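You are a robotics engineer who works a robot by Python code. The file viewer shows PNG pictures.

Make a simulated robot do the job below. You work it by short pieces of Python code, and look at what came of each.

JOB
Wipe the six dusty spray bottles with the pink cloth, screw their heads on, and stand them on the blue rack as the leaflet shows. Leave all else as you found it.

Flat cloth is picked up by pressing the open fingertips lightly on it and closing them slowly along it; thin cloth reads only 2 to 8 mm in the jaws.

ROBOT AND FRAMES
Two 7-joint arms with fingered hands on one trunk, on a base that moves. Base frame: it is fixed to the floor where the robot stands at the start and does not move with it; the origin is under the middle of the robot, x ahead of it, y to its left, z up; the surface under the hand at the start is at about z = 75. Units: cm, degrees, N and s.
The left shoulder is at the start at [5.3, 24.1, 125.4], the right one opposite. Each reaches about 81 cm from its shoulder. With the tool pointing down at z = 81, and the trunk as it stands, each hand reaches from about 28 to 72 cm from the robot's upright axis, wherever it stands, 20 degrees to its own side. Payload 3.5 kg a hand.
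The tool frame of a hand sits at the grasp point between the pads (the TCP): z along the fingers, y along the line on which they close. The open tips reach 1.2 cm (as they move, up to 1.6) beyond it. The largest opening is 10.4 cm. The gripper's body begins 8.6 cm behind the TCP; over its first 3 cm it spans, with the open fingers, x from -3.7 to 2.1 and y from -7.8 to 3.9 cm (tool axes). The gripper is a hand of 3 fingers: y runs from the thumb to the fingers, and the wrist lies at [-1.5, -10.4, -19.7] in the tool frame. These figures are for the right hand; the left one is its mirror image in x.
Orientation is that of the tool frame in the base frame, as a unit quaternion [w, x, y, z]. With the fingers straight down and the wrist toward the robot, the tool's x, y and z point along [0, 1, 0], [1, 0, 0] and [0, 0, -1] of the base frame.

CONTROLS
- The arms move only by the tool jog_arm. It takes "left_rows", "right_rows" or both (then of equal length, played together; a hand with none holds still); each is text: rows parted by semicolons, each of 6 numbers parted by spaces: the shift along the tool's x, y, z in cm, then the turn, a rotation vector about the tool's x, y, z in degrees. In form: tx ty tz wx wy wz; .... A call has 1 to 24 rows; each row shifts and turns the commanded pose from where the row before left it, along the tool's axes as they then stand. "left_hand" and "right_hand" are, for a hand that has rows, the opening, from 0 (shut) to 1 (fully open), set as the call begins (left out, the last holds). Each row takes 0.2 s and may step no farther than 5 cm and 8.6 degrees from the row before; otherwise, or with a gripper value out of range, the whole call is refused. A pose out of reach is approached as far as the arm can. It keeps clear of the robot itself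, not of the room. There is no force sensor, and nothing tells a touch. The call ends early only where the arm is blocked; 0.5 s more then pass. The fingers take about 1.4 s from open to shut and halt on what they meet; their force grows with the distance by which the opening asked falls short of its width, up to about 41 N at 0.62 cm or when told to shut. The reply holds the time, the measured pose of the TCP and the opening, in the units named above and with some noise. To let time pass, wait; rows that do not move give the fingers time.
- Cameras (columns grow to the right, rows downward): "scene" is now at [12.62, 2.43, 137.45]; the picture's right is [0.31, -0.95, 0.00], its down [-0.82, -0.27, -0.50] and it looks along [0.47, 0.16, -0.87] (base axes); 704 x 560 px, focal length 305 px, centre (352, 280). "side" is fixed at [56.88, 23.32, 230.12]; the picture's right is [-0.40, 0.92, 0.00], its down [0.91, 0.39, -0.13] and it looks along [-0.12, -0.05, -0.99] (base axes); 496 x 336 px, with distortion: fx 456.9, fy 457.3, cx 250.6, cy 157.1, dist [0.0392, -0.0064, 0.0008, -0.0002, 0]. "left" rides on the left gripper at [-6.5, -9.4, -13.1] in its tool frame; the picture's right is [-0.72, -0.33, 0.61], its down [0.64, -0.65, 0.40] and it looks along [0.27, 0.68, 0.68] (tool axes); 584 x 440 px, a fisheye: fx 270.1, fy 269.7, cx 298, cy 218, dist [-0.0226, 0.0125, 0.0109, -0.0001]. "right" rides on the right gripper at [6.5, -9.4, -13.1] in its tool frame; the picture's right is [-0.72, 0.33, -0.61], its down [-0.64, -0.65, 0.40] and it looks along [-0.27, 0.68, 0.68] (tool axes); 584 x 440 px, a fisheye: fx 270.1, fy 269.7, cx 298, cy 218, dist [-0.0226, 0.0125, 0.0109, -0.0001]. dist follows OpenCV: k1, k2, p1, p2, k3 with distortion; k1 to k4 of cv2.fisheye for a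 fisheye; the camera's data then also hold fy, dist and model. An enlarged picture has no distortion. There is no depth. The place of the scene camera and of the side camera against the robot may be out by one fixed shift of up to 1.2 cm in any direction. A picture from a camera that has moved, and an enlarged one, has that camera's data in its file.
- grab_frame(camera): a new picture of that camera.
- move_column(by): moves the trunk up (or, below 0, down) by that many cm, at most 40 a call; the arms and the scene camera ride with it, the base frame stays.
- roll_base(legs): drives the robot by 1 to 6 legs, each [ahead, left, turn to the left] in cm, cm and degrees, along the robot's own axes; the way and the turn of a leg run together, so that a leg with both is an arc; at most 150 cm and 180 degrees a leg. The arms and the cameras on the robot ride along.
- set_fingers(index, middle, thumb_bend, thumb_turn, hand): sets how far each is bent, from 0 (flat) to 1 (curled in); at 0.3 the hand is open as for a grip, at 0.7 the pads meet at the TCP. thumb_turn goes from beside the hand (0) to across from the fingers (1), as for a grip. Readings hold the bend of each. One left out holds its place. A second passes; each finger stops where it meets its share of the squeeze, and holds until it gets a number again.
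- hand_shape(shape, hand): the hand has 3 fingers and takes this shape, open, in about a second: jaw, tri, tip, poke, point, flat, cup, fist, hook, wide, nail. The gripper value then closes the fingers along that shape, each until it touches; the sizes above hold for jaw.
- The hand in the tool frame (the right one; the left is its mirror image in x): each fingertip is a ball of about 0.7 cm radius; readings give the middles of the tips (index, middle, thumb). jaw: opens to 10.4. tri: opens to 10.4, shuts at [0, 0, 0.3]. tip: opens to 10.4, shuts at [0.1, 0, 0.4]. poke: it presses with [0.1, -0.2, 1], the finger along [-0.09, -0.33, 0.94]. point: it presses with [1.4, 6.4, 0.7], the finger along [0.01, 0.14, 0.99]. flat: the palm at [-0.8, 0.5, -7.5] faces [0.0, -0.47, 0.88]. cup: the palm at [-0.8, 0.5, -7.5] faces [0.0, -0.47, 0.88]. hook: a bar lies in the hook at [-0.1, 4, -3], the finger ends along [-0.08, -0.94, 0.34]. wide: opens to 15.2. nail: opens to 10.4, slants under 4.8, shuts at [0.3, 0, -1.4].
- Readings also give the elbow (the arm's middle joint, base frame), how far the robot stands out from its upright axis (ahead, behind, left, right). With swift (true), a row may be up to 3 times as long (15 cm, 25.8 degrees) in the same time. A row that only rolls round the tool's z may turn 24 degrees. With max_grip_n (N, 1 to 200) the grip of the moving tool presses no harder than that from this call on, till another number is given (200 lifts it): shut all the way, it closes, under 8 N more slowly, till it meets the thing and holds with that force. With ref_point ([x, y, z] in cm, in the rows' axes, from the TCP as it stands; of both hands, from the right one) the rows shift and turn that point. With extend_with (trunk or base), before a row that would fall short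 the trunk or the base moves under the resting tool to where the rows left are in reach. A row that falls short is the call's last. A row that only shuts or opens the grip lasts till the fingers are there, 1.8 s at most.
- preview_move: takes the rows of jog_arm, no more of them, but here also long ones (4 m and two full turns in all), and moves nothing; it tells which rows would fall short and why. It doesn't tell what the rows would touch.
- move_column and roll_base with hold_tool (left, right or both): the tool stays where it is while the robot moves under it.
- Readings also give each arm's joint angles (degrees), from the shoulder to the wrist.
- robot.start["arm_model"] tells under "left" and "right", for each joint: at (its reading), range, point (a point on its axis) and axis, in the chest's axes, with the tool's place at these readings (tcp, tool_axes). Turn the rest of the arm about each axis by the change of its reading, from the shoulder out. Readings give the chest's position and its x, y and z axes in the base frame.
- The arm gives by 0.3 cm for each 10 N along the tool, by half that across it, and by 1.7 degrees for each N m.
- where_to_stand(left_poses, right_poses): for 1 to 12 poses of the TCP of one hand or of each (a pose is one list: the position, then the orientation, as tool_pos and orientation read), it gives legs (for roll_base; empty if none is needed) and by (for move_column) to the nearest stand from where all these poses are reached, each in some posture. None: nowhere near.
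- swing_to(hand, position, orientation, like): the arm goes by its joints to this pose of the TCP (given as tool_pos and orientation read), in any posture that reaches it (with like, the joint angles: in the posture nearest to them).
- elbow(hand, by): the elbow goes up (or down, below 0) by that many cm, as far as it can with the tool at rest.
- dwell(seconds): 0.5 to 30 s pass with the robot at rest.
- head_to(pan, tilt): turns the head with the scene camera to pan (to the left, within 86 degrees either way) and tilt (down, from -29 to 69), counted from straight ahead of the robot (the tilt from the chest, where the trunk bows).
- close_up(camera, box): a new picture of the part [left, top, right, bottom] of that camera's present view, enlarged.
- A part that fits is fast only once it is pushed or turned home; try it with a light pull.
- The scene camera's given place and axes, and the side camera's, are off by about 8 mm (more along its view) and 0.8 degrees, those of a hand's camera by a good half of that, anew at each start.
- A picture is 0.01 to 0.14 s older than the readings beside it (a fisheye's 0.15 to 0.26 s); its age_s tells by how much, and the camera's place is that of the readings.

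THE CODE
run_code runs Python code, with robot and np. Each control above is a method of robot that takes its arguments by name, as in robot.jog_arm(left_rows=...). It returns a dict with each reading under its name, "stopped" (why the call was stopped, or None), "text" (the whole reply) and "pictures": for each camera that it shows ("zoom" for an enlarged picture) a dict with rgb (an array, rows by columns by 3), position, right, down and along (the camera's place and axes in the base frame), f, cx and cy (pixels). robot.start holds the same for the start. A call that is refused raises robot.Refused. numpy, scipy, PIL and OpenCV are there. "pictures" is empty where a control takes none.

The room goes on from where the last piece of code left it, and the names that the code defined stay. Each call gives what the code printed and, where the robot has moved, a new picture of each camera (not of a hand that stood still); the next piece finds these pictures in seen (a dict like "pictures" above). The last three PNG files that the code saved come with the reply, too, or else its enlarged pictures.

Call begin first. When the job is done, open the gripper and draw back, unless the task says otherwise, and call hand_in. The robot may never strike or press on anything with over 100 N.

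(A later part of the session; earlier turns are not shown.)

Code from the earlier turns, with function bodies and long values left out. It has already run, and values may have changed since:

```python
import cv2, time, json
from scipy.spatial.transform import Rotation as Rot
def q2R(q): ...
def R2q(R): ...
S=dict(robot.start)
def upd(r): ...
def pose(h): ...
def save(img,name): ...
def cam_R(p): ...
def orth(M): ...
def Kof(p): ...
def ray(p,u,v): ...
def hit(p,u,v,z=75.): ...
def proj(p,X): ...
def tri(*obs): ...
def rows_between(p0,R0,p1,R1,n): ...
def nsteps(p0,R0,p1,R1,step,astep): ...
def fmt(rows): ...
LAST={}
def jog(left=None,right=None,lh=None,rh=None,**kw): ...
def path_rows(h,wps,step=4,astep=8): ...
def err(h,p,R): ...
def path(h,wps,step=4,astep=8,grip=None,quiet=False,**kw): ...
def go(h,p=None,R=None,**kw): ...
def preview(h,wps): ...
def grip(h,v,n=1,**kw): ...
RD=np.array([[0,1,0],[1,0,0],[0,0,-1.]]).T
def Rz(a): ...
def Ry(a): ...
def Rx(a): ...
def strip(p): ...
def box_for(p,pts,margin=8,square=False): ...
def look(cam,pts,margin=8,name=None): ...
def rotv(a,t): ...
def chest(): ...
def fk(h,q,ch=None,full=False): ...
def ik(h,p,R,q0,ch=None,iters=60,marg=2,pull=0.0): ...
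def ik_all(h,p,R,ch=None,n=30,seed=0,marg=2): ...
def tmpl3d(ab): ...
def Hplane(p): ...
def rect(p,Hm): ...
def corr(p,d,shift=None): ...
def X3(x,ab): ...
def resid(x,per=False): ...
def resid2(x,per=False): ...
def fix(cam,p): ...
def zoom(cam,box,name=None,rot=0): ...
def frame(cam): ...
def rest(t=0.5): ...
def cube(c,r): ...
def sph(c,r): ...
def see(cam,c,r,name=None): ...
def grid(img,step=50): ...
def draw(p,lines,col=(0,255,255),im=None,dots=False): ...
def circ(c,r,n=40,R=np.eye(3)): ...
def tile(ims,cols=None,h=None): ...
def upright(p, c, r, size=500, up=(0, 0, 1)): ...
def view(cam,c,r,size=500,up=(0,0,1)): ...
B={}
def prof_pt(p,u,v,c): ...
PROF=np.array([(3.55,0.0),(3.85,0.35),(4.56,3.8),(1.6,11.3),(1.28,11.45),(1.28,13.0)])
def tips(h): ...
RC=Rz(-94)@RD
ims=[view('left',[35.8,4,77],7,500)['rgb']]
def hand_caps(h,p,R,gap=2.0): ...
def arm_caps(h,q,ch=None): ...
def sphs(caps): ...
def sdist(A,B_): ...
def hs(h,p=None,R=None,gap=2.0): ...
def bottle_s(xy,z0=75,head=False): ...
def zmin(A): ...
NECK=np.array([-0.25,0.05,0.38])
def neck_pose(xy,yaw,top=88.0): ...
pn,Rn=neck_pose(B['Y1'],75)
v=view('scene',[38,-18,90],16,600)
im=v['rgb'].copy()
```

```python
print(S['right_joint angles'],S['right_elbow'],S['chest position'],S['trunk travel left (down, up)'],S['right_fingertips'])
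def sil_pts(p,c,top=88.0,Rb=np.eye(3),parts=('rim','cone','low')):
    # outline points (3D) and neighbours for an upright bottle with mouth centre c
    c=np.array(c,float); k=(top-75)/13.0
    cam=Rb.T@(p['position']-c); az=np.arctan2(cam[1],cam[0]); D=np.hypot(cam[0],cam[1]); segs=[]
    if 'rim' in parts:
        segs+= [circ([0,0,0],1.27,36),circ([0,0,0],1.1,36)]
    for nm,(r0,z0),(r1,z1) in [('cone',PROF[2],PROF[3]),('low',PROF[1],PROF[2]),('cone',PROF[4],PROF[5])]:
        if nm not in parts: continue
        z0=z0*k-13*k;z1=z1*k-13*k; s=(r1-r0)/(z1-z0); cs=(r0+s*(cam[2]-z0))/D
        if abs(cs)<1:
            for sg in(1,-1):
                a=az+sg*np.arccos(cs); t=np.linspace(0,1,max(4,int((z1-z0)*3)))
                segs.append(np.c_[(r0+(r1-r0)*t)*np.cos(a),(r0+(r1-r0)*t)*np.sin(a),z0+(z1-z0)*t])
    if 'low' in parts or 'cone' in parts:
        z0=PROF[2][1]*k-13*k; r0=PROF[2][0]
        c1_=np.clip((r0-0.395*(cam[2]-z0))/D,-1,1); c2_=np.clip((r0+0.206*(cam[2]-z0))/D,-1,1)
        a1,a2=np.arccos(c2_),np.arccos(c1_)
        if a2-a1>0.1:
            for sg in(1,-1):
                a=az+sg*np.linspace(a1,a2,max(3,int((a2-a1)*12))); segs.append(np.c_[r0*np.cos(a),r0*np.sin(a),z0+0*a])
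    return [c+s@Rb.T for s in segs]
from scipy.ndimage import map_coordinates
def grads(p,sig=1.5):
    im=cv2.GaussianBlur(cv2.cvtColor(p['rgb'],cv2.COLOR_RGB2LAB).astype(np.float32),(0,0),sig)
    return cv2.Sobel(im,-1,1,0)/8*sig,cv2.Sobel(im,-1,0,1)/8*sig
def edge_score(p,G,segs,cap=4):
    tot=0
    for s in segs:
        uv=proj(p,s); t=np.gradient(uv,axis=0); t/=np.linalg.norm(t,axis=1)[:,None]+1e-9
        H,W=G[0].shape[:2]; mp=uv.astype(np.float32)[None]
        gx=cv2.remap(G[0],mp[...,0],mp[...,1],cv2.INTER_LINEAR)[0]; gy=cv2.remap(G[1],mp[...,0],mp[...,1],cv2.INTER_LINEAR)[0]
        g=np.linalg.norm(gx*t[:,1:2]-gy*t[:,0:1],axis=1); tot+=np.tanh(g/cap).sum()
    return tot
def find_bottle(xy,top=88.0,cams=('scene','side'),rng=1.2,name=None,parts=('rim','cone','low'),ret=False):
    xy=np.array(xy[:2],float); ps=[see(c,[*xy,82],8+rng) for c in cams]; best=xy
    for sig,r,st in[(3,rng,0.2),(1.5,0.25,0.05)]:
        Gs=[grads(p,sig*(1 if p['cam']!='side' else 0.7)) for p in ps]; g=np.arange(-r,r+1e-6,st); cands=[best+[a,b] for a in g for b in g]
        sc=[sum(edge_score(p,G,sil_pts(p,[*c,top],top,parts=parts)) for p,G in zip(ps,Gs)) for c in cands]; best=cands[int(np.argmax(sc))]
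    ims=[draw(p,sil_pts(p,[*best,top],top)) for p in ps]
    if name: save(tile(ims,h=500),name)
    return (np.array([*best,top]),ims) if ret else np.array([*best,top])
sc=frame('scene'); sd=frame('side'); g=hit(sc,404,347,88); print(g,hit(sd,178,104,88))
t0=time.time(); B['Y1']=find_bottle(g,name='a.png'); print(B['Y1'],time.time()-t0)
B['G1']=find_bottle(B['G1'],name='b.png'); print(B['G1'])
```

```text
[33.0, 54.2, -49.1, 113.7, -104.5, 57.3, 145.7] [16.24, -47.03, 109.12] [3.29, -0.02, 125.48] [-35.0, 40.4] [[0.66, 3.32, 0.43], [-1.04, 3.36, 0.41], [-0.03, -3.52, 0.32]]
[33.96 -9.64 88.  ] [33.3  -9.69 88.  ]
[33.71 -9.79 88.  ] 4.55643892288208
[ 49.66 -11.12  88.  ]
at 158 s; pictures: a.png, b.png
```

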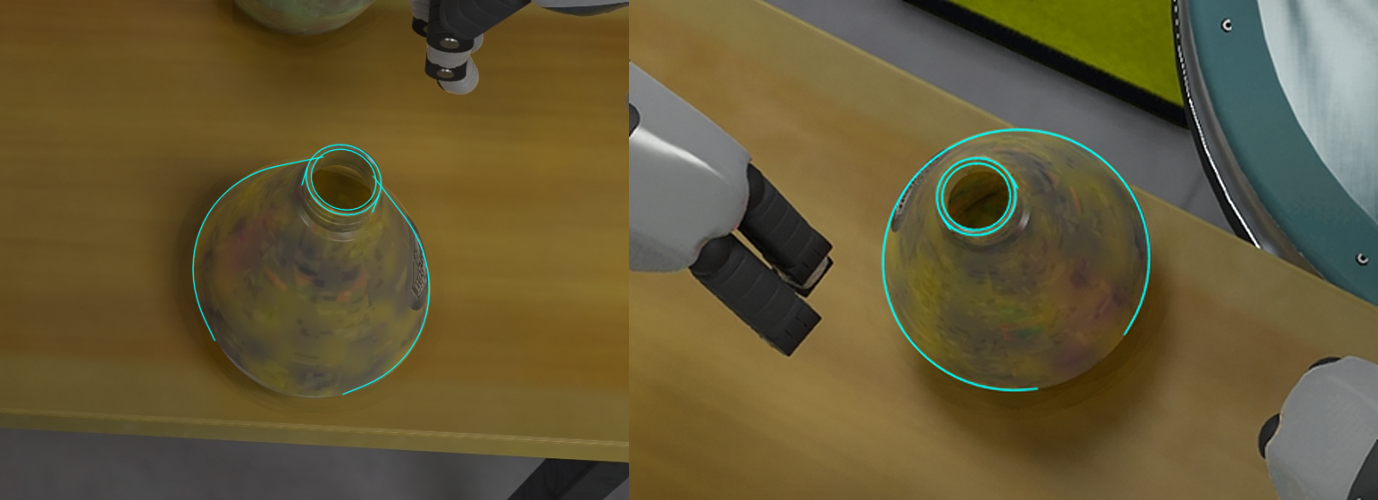

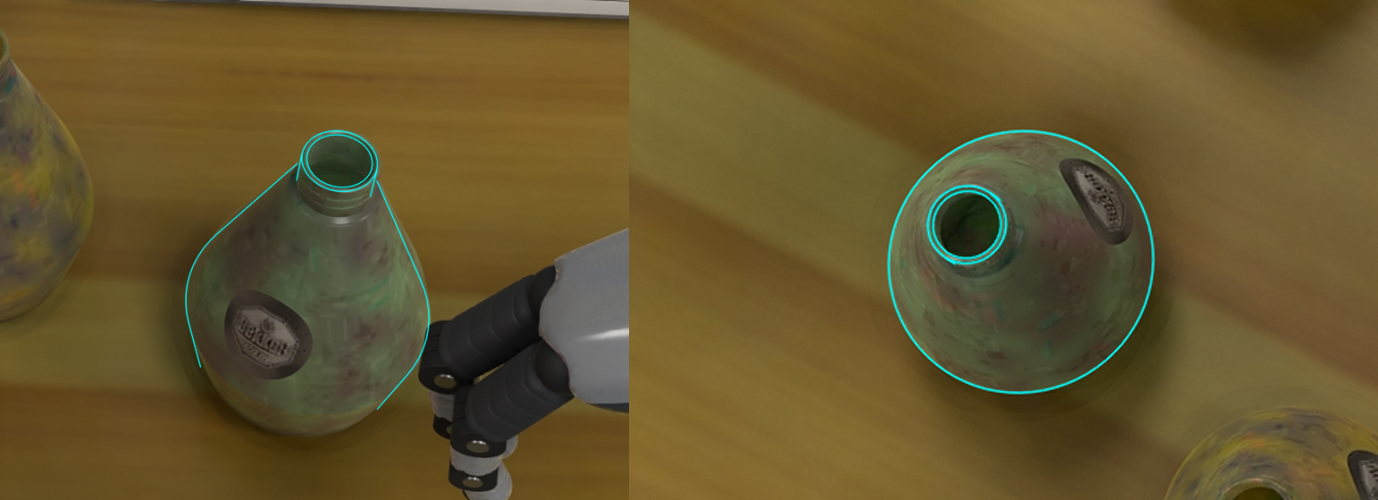

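```python
LOG=[]
def upd(r):
    for k,v in r.items():
        if k not in('pictures','text'): S[k]=v
    LOG.append({k:v for k,v in r.items() if k not in('pictures','text')}); return r
CMD={}
def sync(h=None):
    for k in([h] if h else['left','right']): CMD[k]=pose(k)
sync()
def apply_rows(h,rows):
    p,R=CMD[h]
    for r_ in rows:
        p=p+R@r_[:3]; R=R@Rot.from_rotvec(np.radians(r_[3:])).as_matrix()
    CMD[h]=(p,R)
class Halt(Exception): pass
def jog(left=None,right=None,lh=None,rh=None,halt=True,**kw):
    n=len(left) if left is not None else len(right)
    for i in range(0,n,24):
        a=dict(kw)
        for h,rows,g in(('left',left,lh),('right',right,rh)):
            if rows is not None:
                a[h+'_rows']=fmt(rows[i:i+24])
                if g is not None: a[h+'_hand']=float(g)
        r=upd(robot.jog_arm(**a)); LAST['r']=r
        for h,rows in(('left',left),('right',right)):
            if rows is not None: apply_rows(h,rows[i:i+24])
        if r['stopped']:
            print('STOPPED:',r['stopped'])
            for h,rows in(('left',left),('right',right)):
                if rows is not None: sync(h)
            if halt: raise Halt(r['stopped'])
            return r
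    return r
def path_rows(h,wps,step=4,astep=8):
    p,R=CMD[h]; rows=[]
    for w in wps:
        p1=np.array(w[0],float) if w[0] is not None else p; R1=w[1] if w[1] is not None else R
        rows+=rows_between(p,R,p1,R1,nsteps(p,R,p1,R1,step,astep)); p,R=p1,R1
    return rows,p,R
def rel(h,d,R=None,**kw): return go(h,CMD[h][0]+np.array(d,float),R,**kw)
def jt(h): return np.array(S[h+'_joint angles'])
rel('right',[0,0,8],step=3)
pn,Rn=neck_pose(B['Y1'],75)
go('right',pn+[0,0,6],Rn,step=3); rest()
b=find_bottle(B['Y1'],cams=('right',),name='a.png',rng=1.0); print(b, pose('right')[0]-CMD['right'][0])
```

```text
right at [ 37.84 -17.8   95.7 ] err [-0.01  0.06  0.18] ang 0.1 gap 5.03
right at [33.48 -9.85 93.67] err [ 0.03 -0.08  0.04] ang 0.3 gap 5.04
[33.76 -9.94 88.  ] [ 0.03 -0.08  0.04]
at 161 s; pictures: scene, right, side, a.png
```

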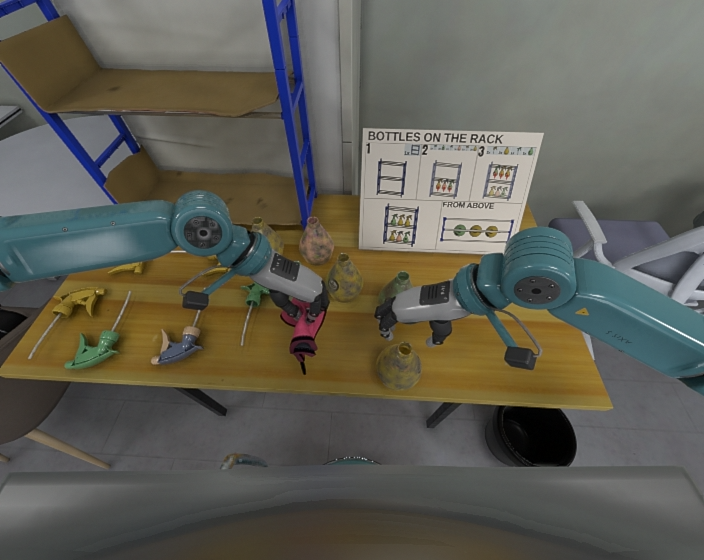

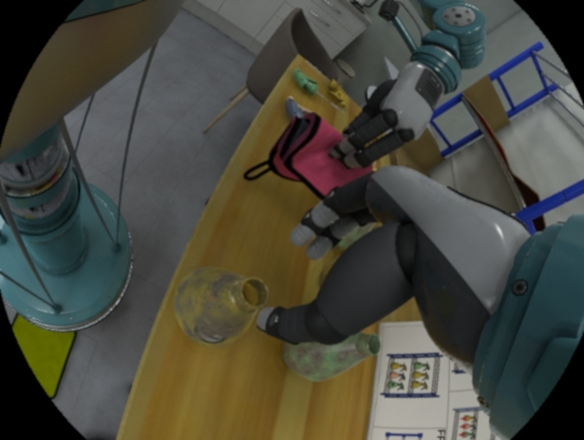

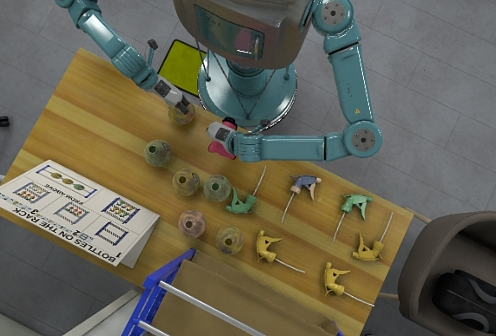

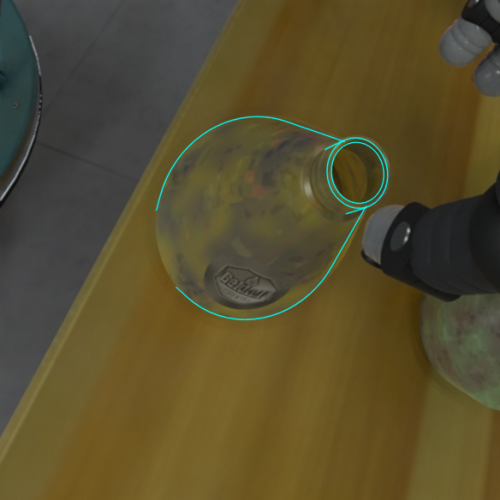

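```python
pn,Rn=neck_pose([33.75,-9.85],75)
go('right',pn,Rn,step=1.5); rest(); im0=view('right',[33.75,-9.85,86],6,500)['rgb']
print(grip('right',0.3,1)); print(grip('right',0.0,2,max_grip_n=200)); rest()
print(S['right_finger_gap'],S['right_fingertips'],pose('right')[0]-CMD['right'][0])
im1=view('right',[33.75,-9.85,86],6,500)['rgb']
save(tile([im0,im1,view('left',[33.75,-9.85,84],10,500)['rgb']]),'a.png')
```

```text
right at [33.54 -9.76 87.54] err [ 0.04  0.07 -0.09] ang 0.2 gap 5.04
2.79
1.59
0.85 [[0.5, -0.28, -0.32], [-1.02, 0.54, -0.04], [-0.17, 0.93, -0.64]] [ 0.07 -0.1  -0.06]
at 167 s; pictures: scene, right, side, a.png
```

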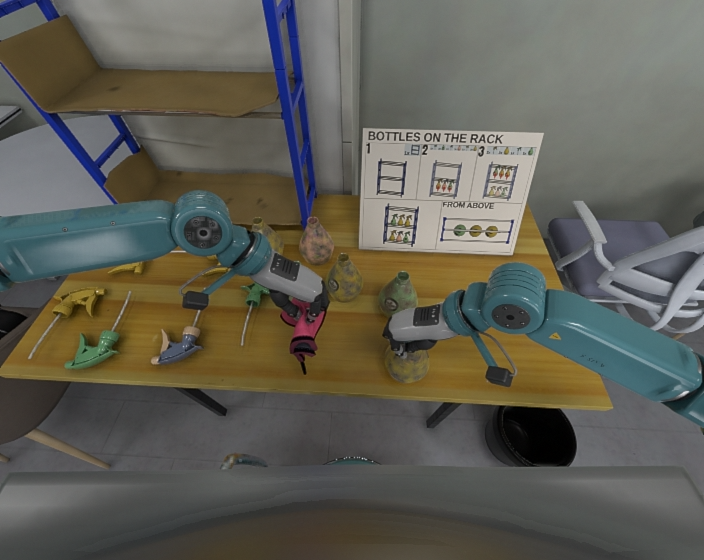

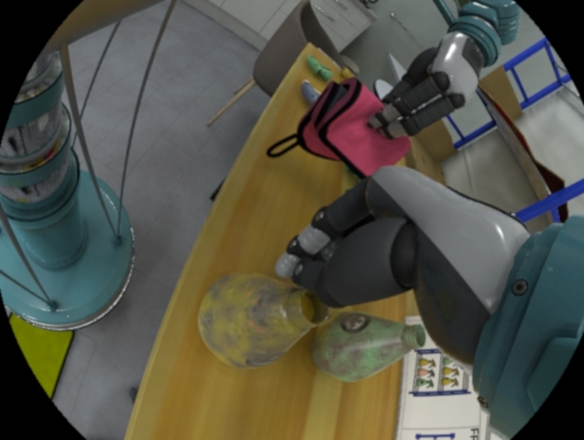

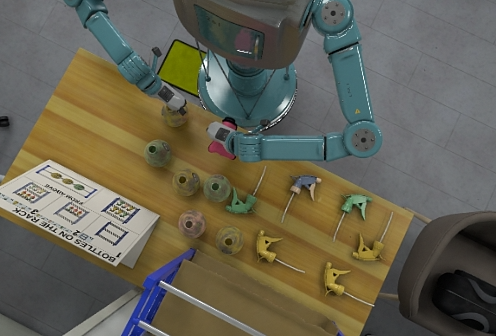

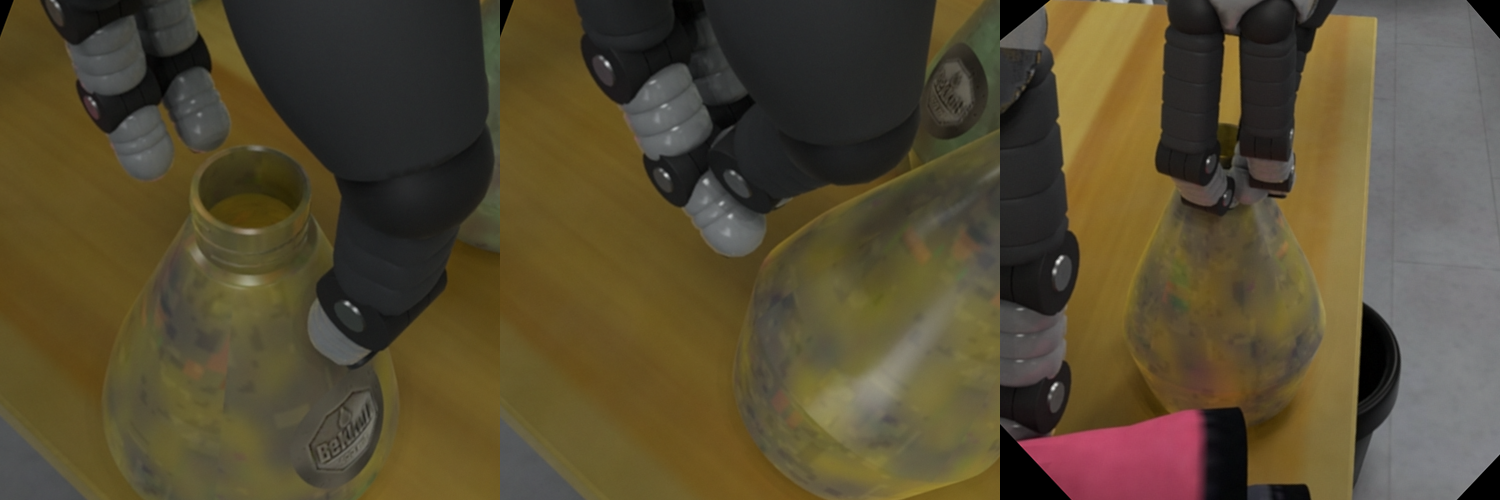

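```python
rest(1); print(S['right_finger_gap'],S['right_fingertips'],S['right_bend'])
b,ims=find_bottle([33.7,-12.5],cams=('right','scene','left'),rng=2.0,ret=True); print(b)
save(tile(ims,h=500),'a.png')
```

```text
0.0 [[0.6, -0.3, 0.02], [-1.13, 0.54, 0.29], [-0.08, 0.98, -0.33]] [0.73, 0.71, 0.76, 1.0]
[ 35.1 -11.6  88. ]
at 168 s; pictures: scene, side, a.png
```

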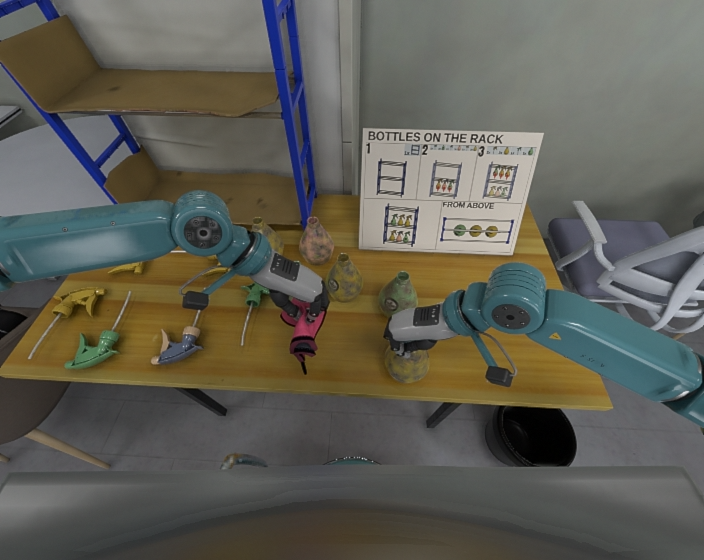

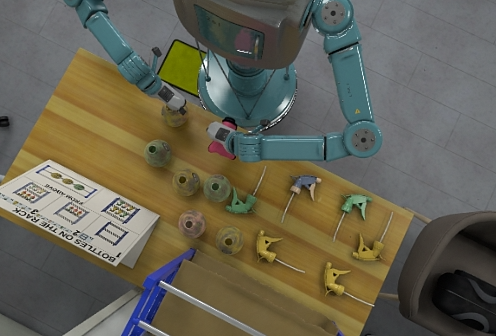

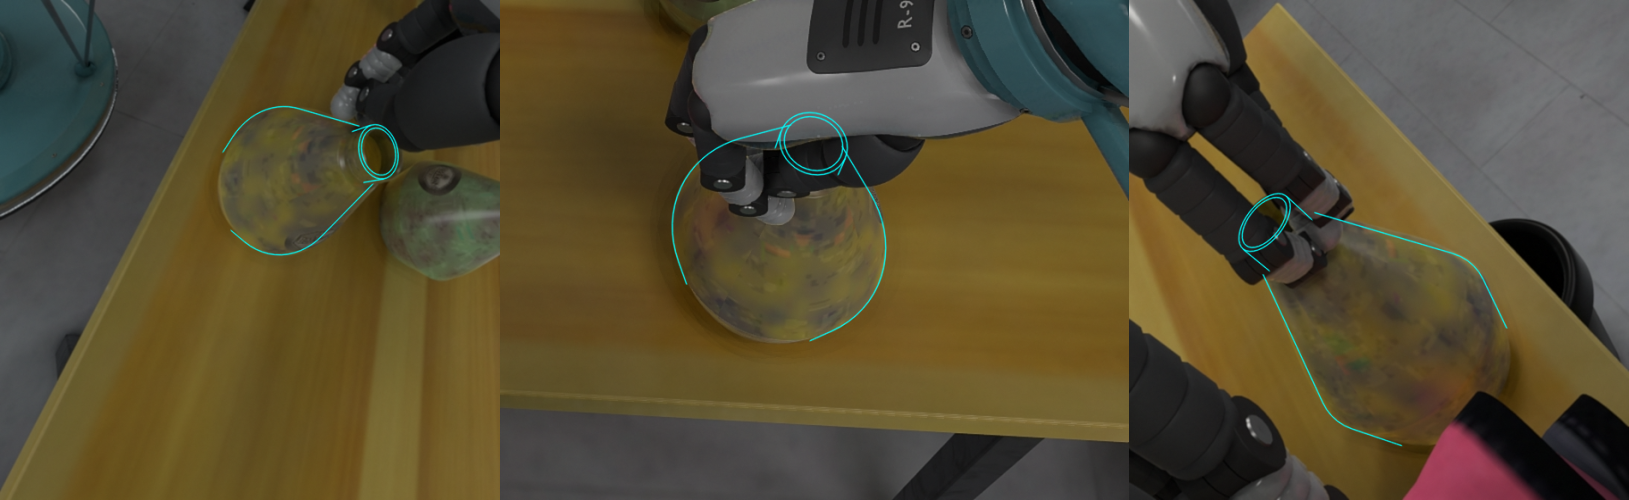

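```python
rel('right',[-0.4,0.3,1.5],step=0.5); rel('right',[0,0,7],step=2)
def fs(h): return '%.1f gap %.2f tips %s bend %s'%(S['time'],S[h+'_finger_gap'],S[h+'_fingertips'],S[h+'_bend'])
grip('right',0.5); print(fs('right')); rest(); print(fs('right')); rest(); print(fs('right'))
grip('right',0.3); print(fs('right')); rest(); print(fs('right')); rest(); print(fs('right'))
grip('right',0.5); rest(1)
grip('right',0.2,max_grip_n=6); print(fs('right')); rest(); print(fs('right')); rest(); print(fs('right'))
grip('right',0.45); rest(1); print(fs('right'))
print(LAST['r']['text'])
```

```text
right at [33.02 -9.46 89.21] err [-0.08  0.07  0.08] ang 0.2 gap 0.0
right at [33.05 -9.45 96.04] err [-0.05  0.08 -0.09] ang 0.3 gap 0.0
171.3 gap 5.14 tips [[0.59, 3.34, 0.36], [-1.12, 3.29, 0.38], [0.0, -3.37, 0.2]] bend [0.5, 0.5, 0.5, 1.0]
171.8 gap 5.14 tips [[0.59, 3.34, 0.36], [-1.12, 3.29, 0.38], [0.0, -3.37, 0.2]] bend [0.5, 0.5, 0.5, 1.0]
172.3 gap 5.14 tips [[0.59, 3.34, 0.36], [-1.12, 3.29, 0.38], [0.0, -3.37, 0.2]] bend [0.5, 0.5, 0.5, 1.0]
173.8 gap 2.87 tips [[0.63, 2.26, 0.43], [-1.09, 2.29, 0.44], [0.01, -2.33, 0.31]] bend [0.59, 0.58, 0.59, 1.0]
174.3 gap 3.09 tips [[0.63, 2.26, 0.43], [-1.07, 2.31, 0.35], [-0.01, -2.34, 0.36]] bend [0.58, 0.58, 0.58, 1.0]
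174.8 gap 3.09 tips [[0.63, 2.26, 0.43], [-1.07, 2.31, 0.35], [-0.01, -2.34, 0.36]] bend [0.58, 0.58, 0.58, 1.0]
178.3 gap 2.05 tips [[0.62, 1.62, 0.43], [-1.11, 1.65, 0.38], [-0.08, -1.74, 0.32]] bend [0.63, 0.62, 0.62, 1.0]
178.9 gap 2.14 tips [[0.57, 1.84, 0.41], [-1.0, 1.78, 0.39], [0.03, -1.82, 0.29]] bend [0.62, 0.61, 0.62, 1.0]
179.4 gap 2.15 tips [[0.57, 1.84, 0.41], [-1.0, 1.78, 0.39], [0.03, -1.82, 0.29]] bend [0.62, 0.61, 0.62, 1.0]
181.3 gap 4.68 tips [[0.6, 2.98, 0.42], [-1.11, 3.14, 0.41], [-0.04, -3.2, 0.29]] bend [0.52, 0.52, 0.52, 1.0]
time: 180.3
left_tool_pos: [38.03, 7.98, 92.85]
left_orientation: [0.0, 0.999, -0.035, 0.0]
left_finger_gap: 0.08
left_shape: jaw
left_bend: [0.69, 0.71, 0.68, 1.0]
left_fingertips: [[-0.72, 0.73, 0.37], [0.72, 0.57, 0.19], [-0.3, -0.9, 0.28]]
left_joint angles: [76.2, 43.5, -91.4, 110.6, 91.8, -49.1, -34.2]
left_elbow: [27.95, 42.98, 117.77]
right_tool_pos: [33.06, -9.43, 96.01]
right_orientation: [0.001, 0.132, 0.991, -0.001]
right_finger_gap: 4.66
right_shape: jaw
right_bend: [0.52, 0.52, 0.53, 1.0]
right_fingertips: [[0.6, 2.98, 0.42], [-1.11, 3.14, 0.41], [-0.04, -3.2, 0.29]]
right_joint angles: [36.9, 43.2, -45.9, 133.1, -117.3, 75.9, 172.5]
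right_elbow: [19.22, -43.17, 106.53]
right joints allow a turn about the tool's z of: [30.0, -280.0]
trunk travel left (down, up): [-35.0, 40.4]
robot x, y, heading: [0.18, 0.06, 0.0]
stands out: [45.4, 24.0, 48.8, 50.6]
chest position: [3.29, -0.02, 125.49]
chest axes: [[0.9958, 0.0, -0.091], [0.0, 1.0, 0.0], [0.091, 0.0, 0.9958]]
head pan, tilt: [-0.1, 55.0]
at 181 s; pictures: scene, right, side
```

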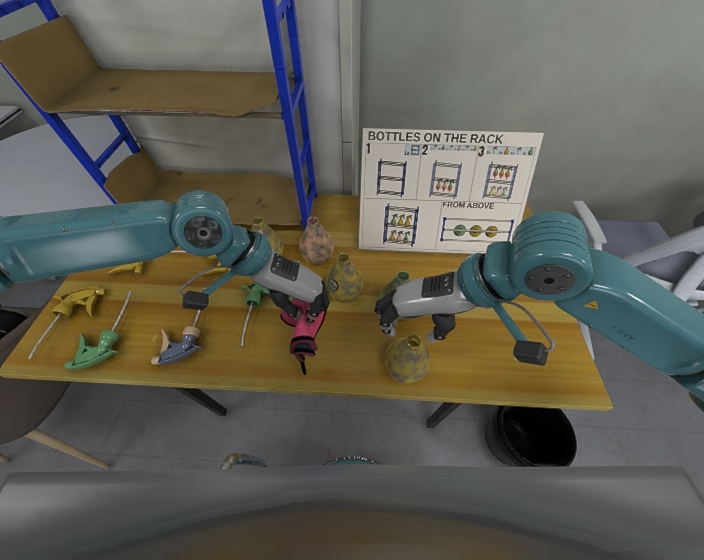

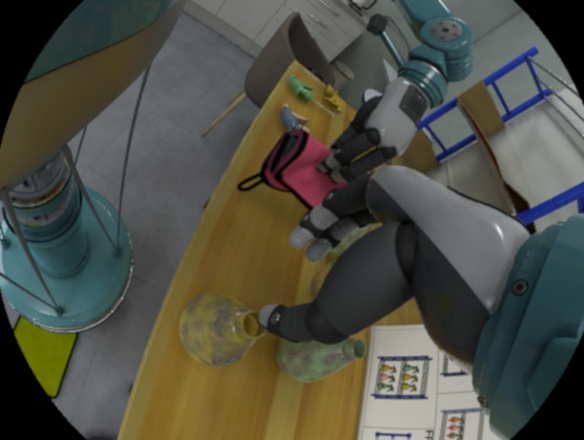

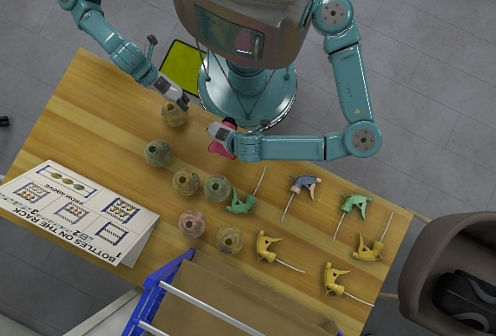

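```python
def swing(h,p,R,like=None):
    a=dict(hand=h,position=[float(x) for x in p],orientation=R2q(R))
    if like is not None: a['like']=[float(x) for x in like]
    r=upd(robot.swing_to(**a)); CMD[h]=(np.array(p,float),R.copy())
    e,an=err(h,np.array(p,float),R); print('swing',h,jt(h),'err',e,'%.1f'%an,r['stopped'])
    if r['stopped'] or np.linalg.norm(e)>0.6: sync(h)
    return r
path('right',[([38,-14,101],Rz(85)@RD),([42,-28,106],Rz(85)@RD)],step=3)
print(jt('right'))
q=jt('right'); qa=q.copy(); qa[4]+=180; qa[5]*=-1; qa[6]-=180; print(qa)
for t in np.linspace(0,1,6):
    p_,R_=fk('right',q+(qa-q)*t); A=hs('right',p_,R_); print(p_,zmin(A),A[:,0].max(),sdist(A,hs('left')))
```

```text
right at [ 41.9  -27.9  106.01] err [-0.1   0.1   0.01] ang 0.5 gap 4.68
[ 49.8  59.4 -28.9 105.6 -78.   89.8 132.1]
[ 49.8  59.4 -28.9 105.6 102.  -89.8 -47.9]
[ 41.85 -28.01 106.  ] 104.83956119492021 43.22601733070995 28.86186969316139
[ 47.1  -17.34 120.26] 116.36898798148626 47.843558330777206 27.31124569832627
[ 56.16 -22.08 131.96] 119.25250669385761 56.86850989079153 36.336107433732984
[ 63.32 -30.93 125.96] 118.96094270067371 64.58079245859894 37.10157856582206
[ 57.91 -31.22 111.53] 109.8545294923191 59.99671354940328 36.739552690650186
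[ 41.83 -28.02 106.  ] 104.8378238088885 43.215875733805525 28.874195188325295
at 183 s; pictures: scene, right, side
```

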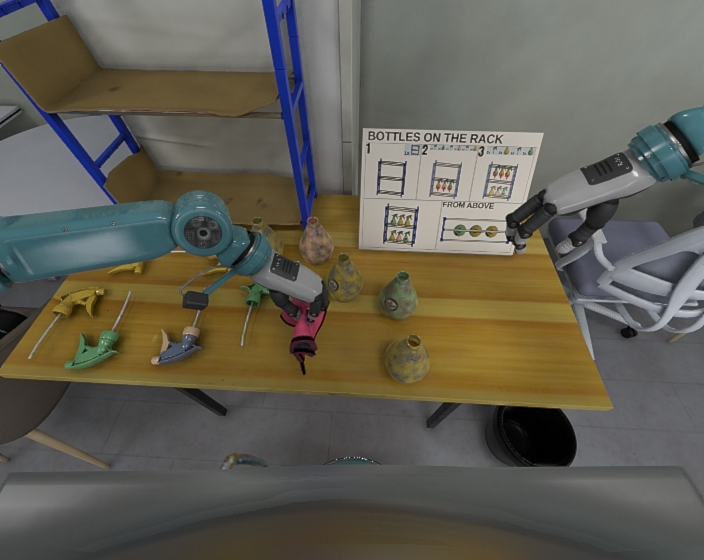

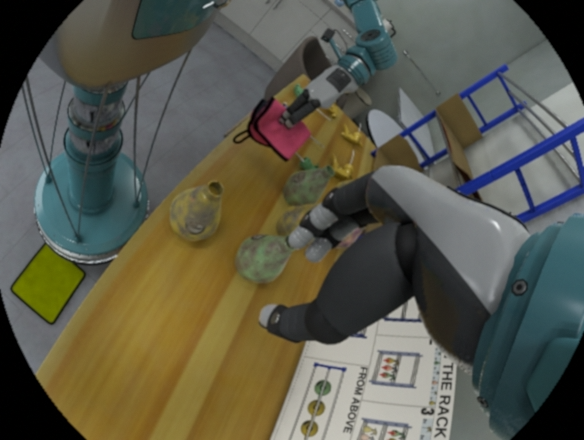

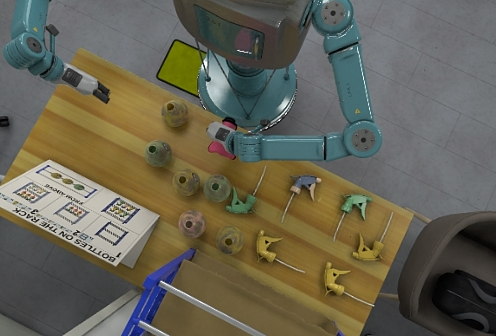

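```python
try: swing('right',[42,-28,106],Rz(85)@RD,qa)
except robot.Refused as e: print(e)
rest(); B['Y1']=find_bottle([35.1,-11.6],rng=0.6); print(B['Y1'])
pn,Rn=neck_pose(B['Y1'],85)
path('right',[(pn+[2,-3,11],Rn),(pn+[0,0,5],Rn)],step=3); rest(); print(jt('right'))
b=find_bottle(B['Y1'],cams=('right',),rng=0.6); print(b)
assert np.linalg.norm(b-B['Y1'])<0.4
pn,Rn=neck_pose((b+B['Y1'])/2,85)
go('right',pn,Rn,step=1.5); rest(); v0=view('right',b-[0,0,1],5,500)
grip('right',0.33); print(fs('right'))
grip('right',0.0,max_grip_n=7); print(fs('right')); rest(); print(fs('right'))
v1=view('right',b-[0,0,1],5,500)
save(tile([draw(v0,sil_pts(v0,b)),draw(v1,sil_pts(v1,b)),view('left',b-[0,0,1],5,500)['rgb']]),'a.png')
```

```text
swing right [ 50.7  59.4 -29.9 104.7 102.6 -89.8 -48.6] err [ 0.07 -0.01  0.  ] 0.1 None
[ 35.15 -11.55  88.  ]
right at [ 34.94 -11.81  92.69] err [ 0.04 -0.23  0.06] ang 0.2 gap 4.72
[ 36.4  45.  -46.5 122.8  72.  -71.9 -28. ]
[ 35.2 -11.7  88. ]
right at [ 35.02 -11.67  87.58] err [ 0.1  -0.02 -0.05] ang 0.2 gap 4.72
194.1 gap 3.54 tips [[0.57, 2.43, 0.41], [-1.02, 2.35, 0.37], [-0.01, -2.48, 0.29]] bend [0.57, 0.57, 0.56, 1.0]
195.6 gap 1.96 tips [[0.53, 1.68, 0.36], [-1.1, 1.71, 0.38], [0.08, -1.92, 0.35]] bend [0.63, 0.62, 0.62, 1.0]
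196.1 gap 1.96 tips [[0.53, 1.68, 0.36], [-1.16, 1.57, 0.37], [-0.05, -2.0, 0.29]] bend [0.63, 0.63, 0.62, 1.0]
at 196 s; pictures: scene, right, side, a.png
```

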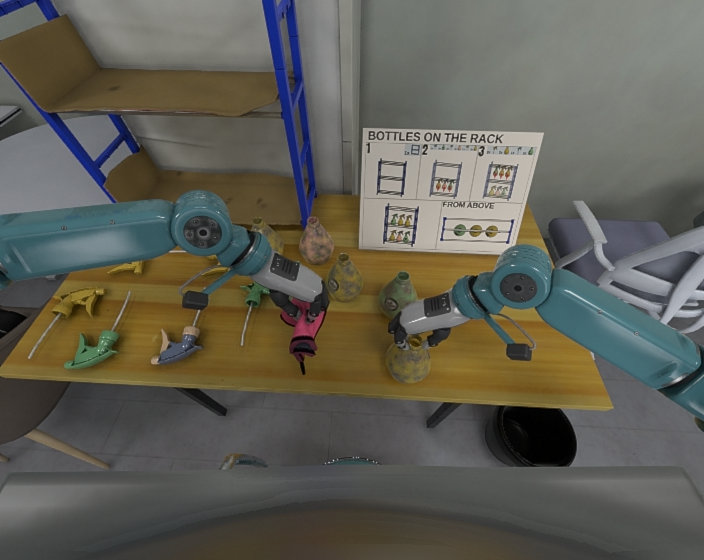

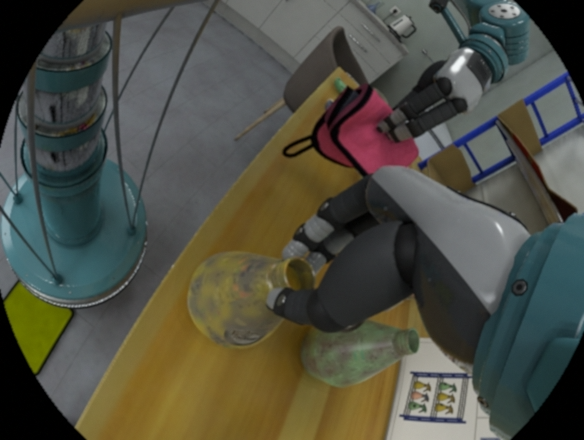

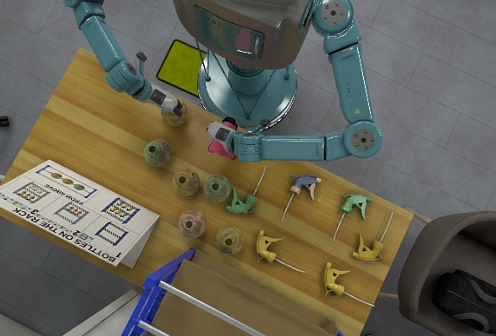

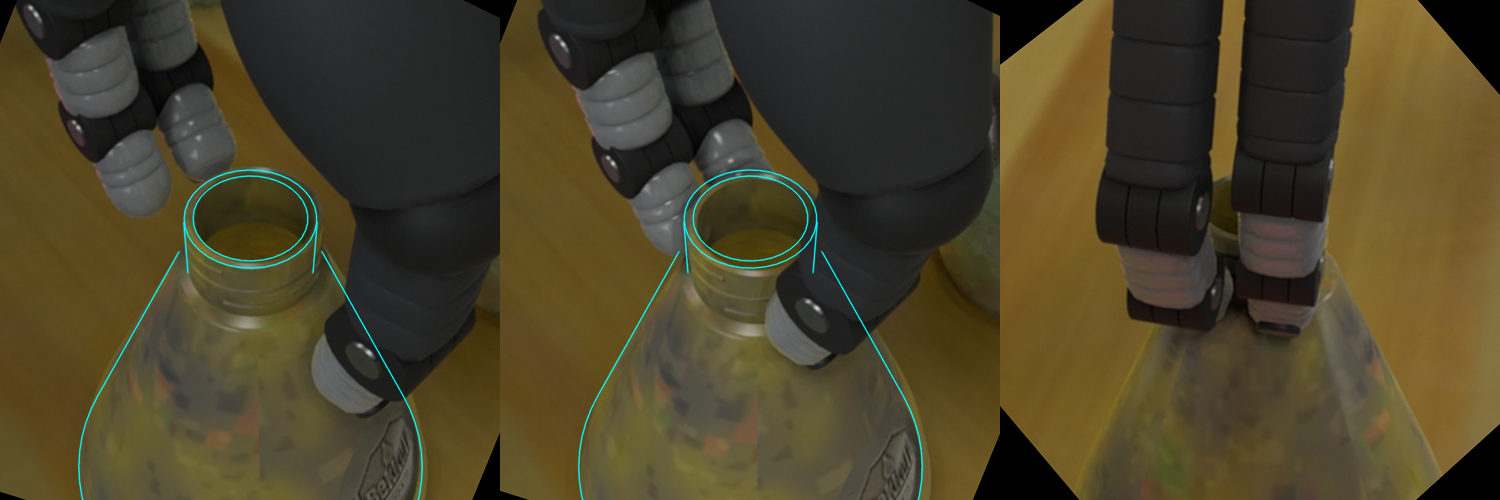

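```python
rest(1.5); print(fs('right'))
for F in(11,16):
    grip('right',0.0,max_grip_n=F); print(F,fs('right')); rest(1.5); print(fs('right'))
    if S['right_finger_gap']<1.6 or abs(S['right_fingertips'][2][0])>0.35: break
v1=view('right',b-[0,0,1],5,500); save(draw(v1,sil_pts(v1,b)),'a.png')
```

```text
197.6 gap 1.97 tips [[0.53, 1.68, 0.36], [-1.16, 1.57, 0.37], [-0.05, -2.0, 0.29]] bend [0.63, 0.63, 0.62, 1.0]
11 198.2 gap 1.99 tips [[0.62, 1.44, 0.41], [-1.16, 1.57, 0.37], [-0.05, -2.0, 0.29]] bend [0.64, 0.63, 0.62, 1.0]
199.7 gap 2.00 tips [[0.62, 1.44, 0.41], [-1.16, 1.57, 0.37], [-0.02, -1.82, 0.29]] bend [0.64, 0.63, 0.62, 1.0]
16 200.4 gap 1.87 tips [[0.62, 1.44, 0.41], [-1.16, 1.57, 0.37], [-0.02, -1.82, 0.29]] bend [0.64, 0.63, 0.62, 1.0]
201.9 gap 1.86 tips [[0.62, 1.44, 0.41], [-1.16, 1.57, 0.37], [-0.02, -1.82, 0.29]] bend [0.64, 0.63, 0.62, 1.0]
at 202 s; pictures: scene, side, a.png
```

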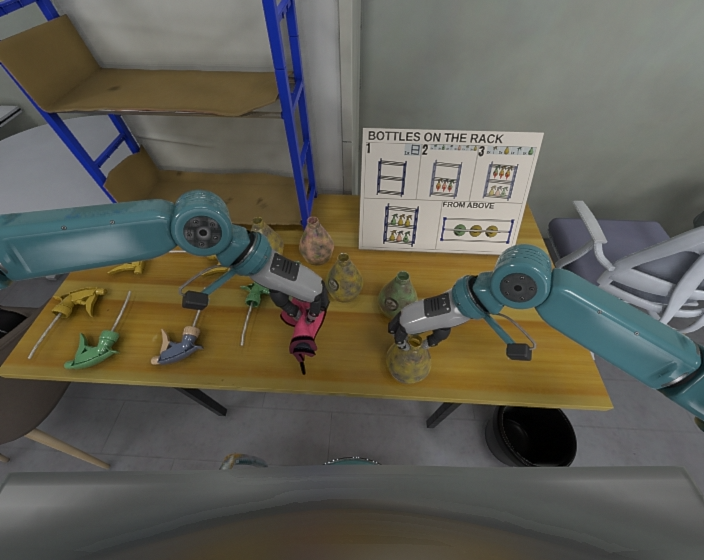

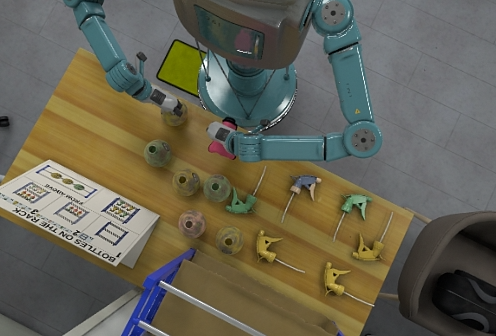

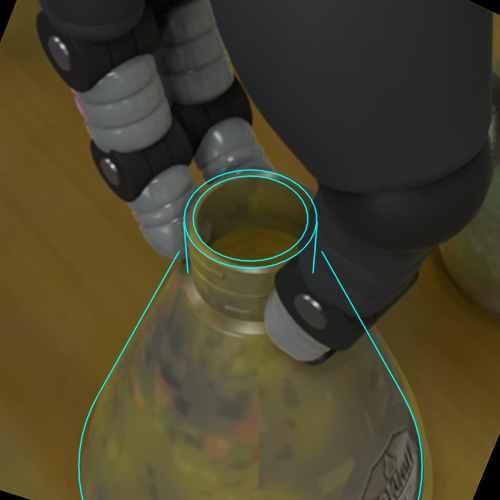

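```python
ST=np.array([38.,-25.])
rel('right',[0,0,1.5],step=0.5)
pn,Rn=neck_pose(ST,85)
go('right',pn+[0,0,1.5],Rn,step=2); go('right',pn,Rn,step=0.5); rest(); print(fs('right'))
b,ims=find_bottle(ST,cams=('right','scene'),rng=0.8,ret=True); print(b)
def Rcloth(az,phi,roll=0):
    # tool z heads to azimuth az, phi below level; roll 0: thumb at the bottom
    return Rz(az)@Ry(-(90-phi))@RD@Rz(roll)
print(preview('left',[([38,0,93],Rcloth(-90,60)),([38,-3,93],Rcloth(-90,20))]))
go('left',[38,-3,93],Rcloth(-90,60),step=2,astep=5); rest(); ims.append(view('scene',[38,-3,90],12,500)['rgb'])
go('left',[38,-3,93],Rcloth(-90,20),step=2,astep=5); rest(); ims.append(view('scene',[38,-3,90],12,500)['rgb']); ims.append(view('right',[38,-3,90],12,500)['rgb']);ims.append(view('left',[38,-3,91],10,500)['rgb'])
print(jt('left'),fs('left'))
save(tile(ims,3,500),'a.png')
```

```text
right at [ 34.96 -11.8   89.2 ] err [ 0.04 -0.15  0.07] ang 0.2 gap 1.85
right at [ 37.76 -25.14  89.22] err [ 0.01 -0.11  0.09] ang 0.1 gap 1.86
right at [ 37.7  -25.    87.76] err [-0.05  0.03  0.13] ang 0.1 gap 1.94
206.2 gap 1.71 tips [[0.56, 1.47, 0.38], [-1.14, 1.59, 0.35], [0.06, -1.72, 0.29]] bend [0.64, 0.64, 0.63, 1.0]
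[ 37.4 -25.5  88. ]
every row is in reach
left fingertips at the last pose, as now bent (base frame): [[37.3, -3.7, 93.6], [38.7, -3.4, 93.5], [37.7, -2.9, 92.1]]
left at [38.01 -3.07 93.1 ] err [ 0.01 -0.07  0.1 ] ang 0.0 gap 0.0
STOPPED: stopped in row 4 (left hand): the arm was blocked; the commanded pose is now the measured one
Traceback (most recent call last):
  File "code38", line 12, in <module>
    go('left',[38,-3,93],Rcloth(-90,20),step=2,astep=5); rest(); ims.append(view('scene',[38,-3,90],12,500)['rgb']); ims.append(view('right',[38,-3,90],12,500)['rgb']);ims.append(view('left',[38,-3,91],10,500)['rgb'])
    ~~^^^^^^^^^^^^^^^^^^^^^^^^^^^^^^^^^^^^^^^^^^^^^^^^^
  File "code4", line 42, in go
    def go(h,p=None,R=None,**kw): return path(h,[(p,R)],**kw)
                                         ~~~~^^^^^^^^^^^^^^^^
  File "code4", line 38, in path
    r=jog(**{h:rows,('lh' if h=='left' else 'rh'):grip},**kw)
  File "code31", line 32, in jog
    if halt: raise Halt(r['stopped'])
             ^^^^^^^^^^^^^^^^^^^^^^^^
Halt: stopped in row 4 (left hand): the arm was blocked; the commanded pose is now the measured one
at 210 s; pictures: scene, right, left, side, 401_zoom.png, 403_zoom.png, 408_zoom.png
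```

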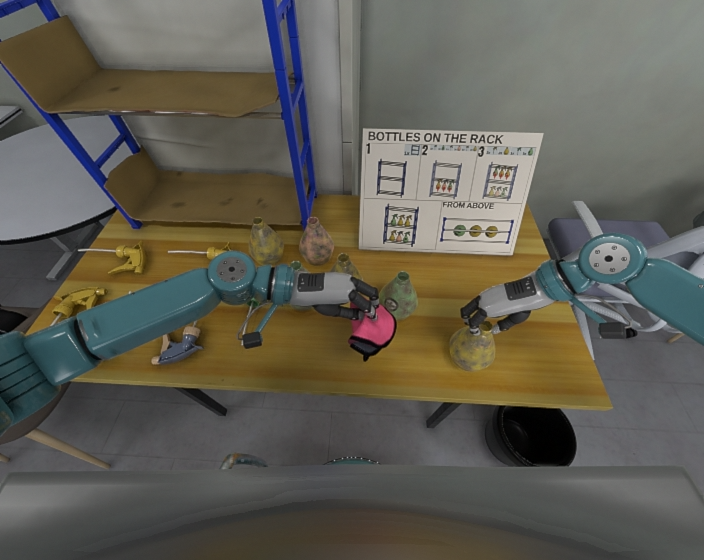

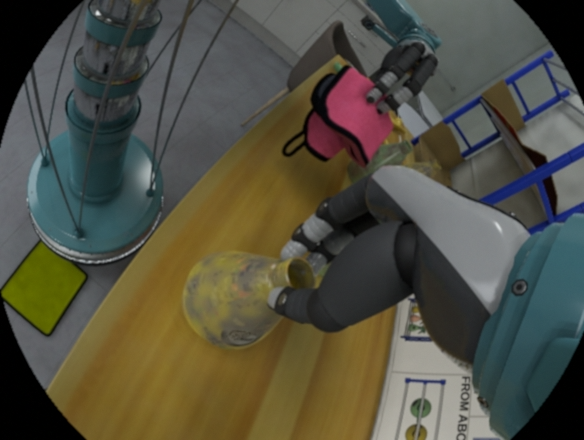

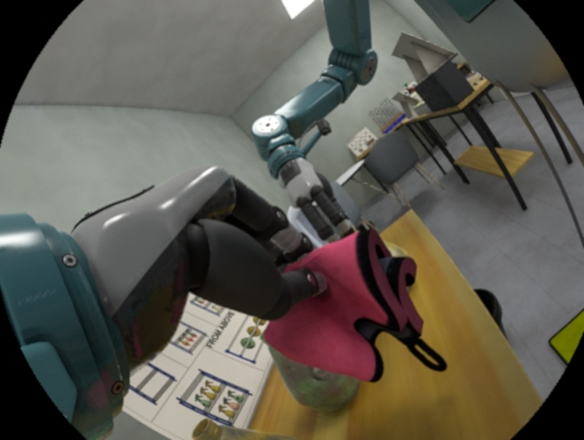

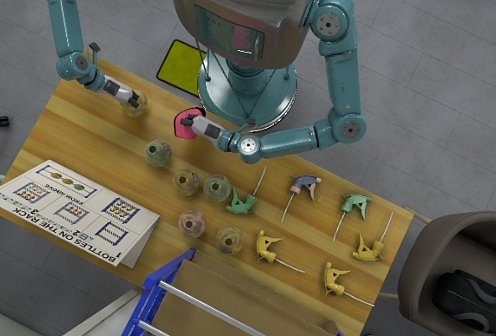

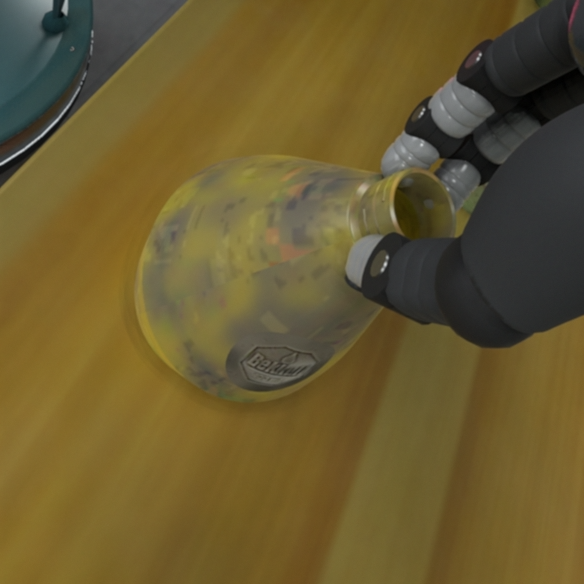

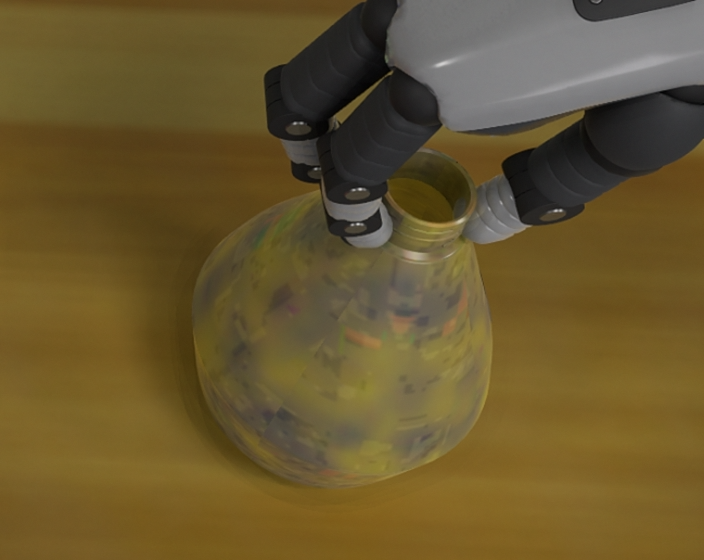

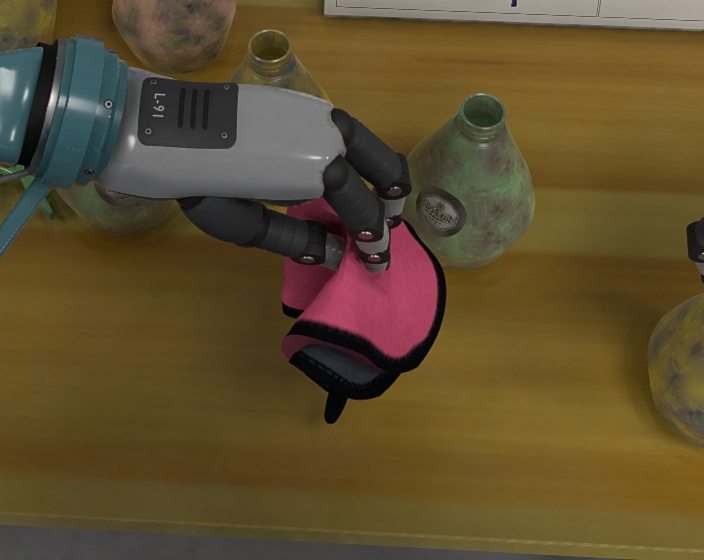

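```python
print(LAST['r']['text'])
for l in LOG[-4:]: print(l['time'],l['left_joint angles'],l['left_elbow'],l['left_tool_pos'],l['chest position'])
rest()
pl,Rl=pose('left'); print(Rl)
ims=[view('scene',pl-[0,0,2],11,500)['rgb'],view('right',pl-[0,0,2],11,500)['rgb'],view('left',pl-[0,0,2],10,500)['rgb'],view('side',[25,25,105],35,500,up=(1,0,0))['rgb']]
save(tile(ims,2),'a.png')
```

```text
time: 210.3
left_tool_pos: [37.97, -2.99, 93.08]
left_orientation: [0.339, 0.941, -0.001, -0.002]
left_finger_gap: 0.0
left_shape: jaw
left_bend: [0.68, 0.71, 0.69, 1.0]
left_fingertips: [[-0.75, 0.82, 0.52], [1.1, 0.58, 0.26], [-0.27, -0.7, 0.19]]
left_joint angles: [44.1, 35.4, -67.7, 98.3, 122.7, -34.5, -79.0]
left_elbow: [22.8, 39.82, 105.78]
right_tool_pos: [37.71, -24.98, 87.76]
right_orientation: [-0.001, 0.044, 0.999, 0.0]
right_finger_gap: 1.86
right_shape: jaw
right_bend: [0.64, 0.64, 0.62, 1.0]
right_fingertips: [[0.56, 1.47, 0.38], [-1.15, 1.55, 0.41], [0.06, -1.8, 0.29]]
right_joint angles: [28.1, 59.1, -39.4, 106.5, 90.4, -64.8, -59.0]
right_elbow: [14.01, -48.82, 110.53]
left joints allow a turn about the tool's z of: [160.0, -20.0]
trunk travel left (down, up): [-35.0, 40.4]
robot x, y, heading: [0.18, 0.06, 0.0]
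stands out: [44.4, 24.0, 46.7, 56.6]
chest position: [3.27, -0.02, 125.61]
chest axes: [[0.9959, 0.0, -0.0906], [0.0, 1.0, -0.0001], [0.0906, 0.0001, 0.9959]]
head pan, tilt: [-0.1, 55.0]
stopped in row 4 (left hand): the arm was blocked; the commanded pose is now the measured one
206.2 [77.2, 43.6, -92.4, 110.7, 92.3, -48.4, -34.1] [28.11, 42.84, 117.65] [38.0, 7.99, 92.85] [3.26, -0.04, 125.41]
208.2 [56.4, 36.6, -79.6, 102.5, 110.0, -29.3, -59.5] [26.09, 39.89, 109.42] [38.01, -3.07, 93.1] [3.23, -0.02, 125.63]
208.8 [56.4, 36.7, -79.6, 102.6, 110.0, -29.2, -59.4] [25.57, 39.8, 109.57] [37.98, -3.03, 93.08] [3.25, -0.02, 125.62]
210.3 [44.1, 35.4, -67.7, 98.3, 122.7, -34.5, -79.0] [22.8, 39.82, 105.78] [37.97, -2.99, 93.08] [3.27, -0.02, 125.61]
[[ 1.   -0.   -0.  ]
 [-0.   -0.77 -0.64]
 [-0.    0.64 -0.77]]
at 214 s; pictures: scene, side, a.png
```

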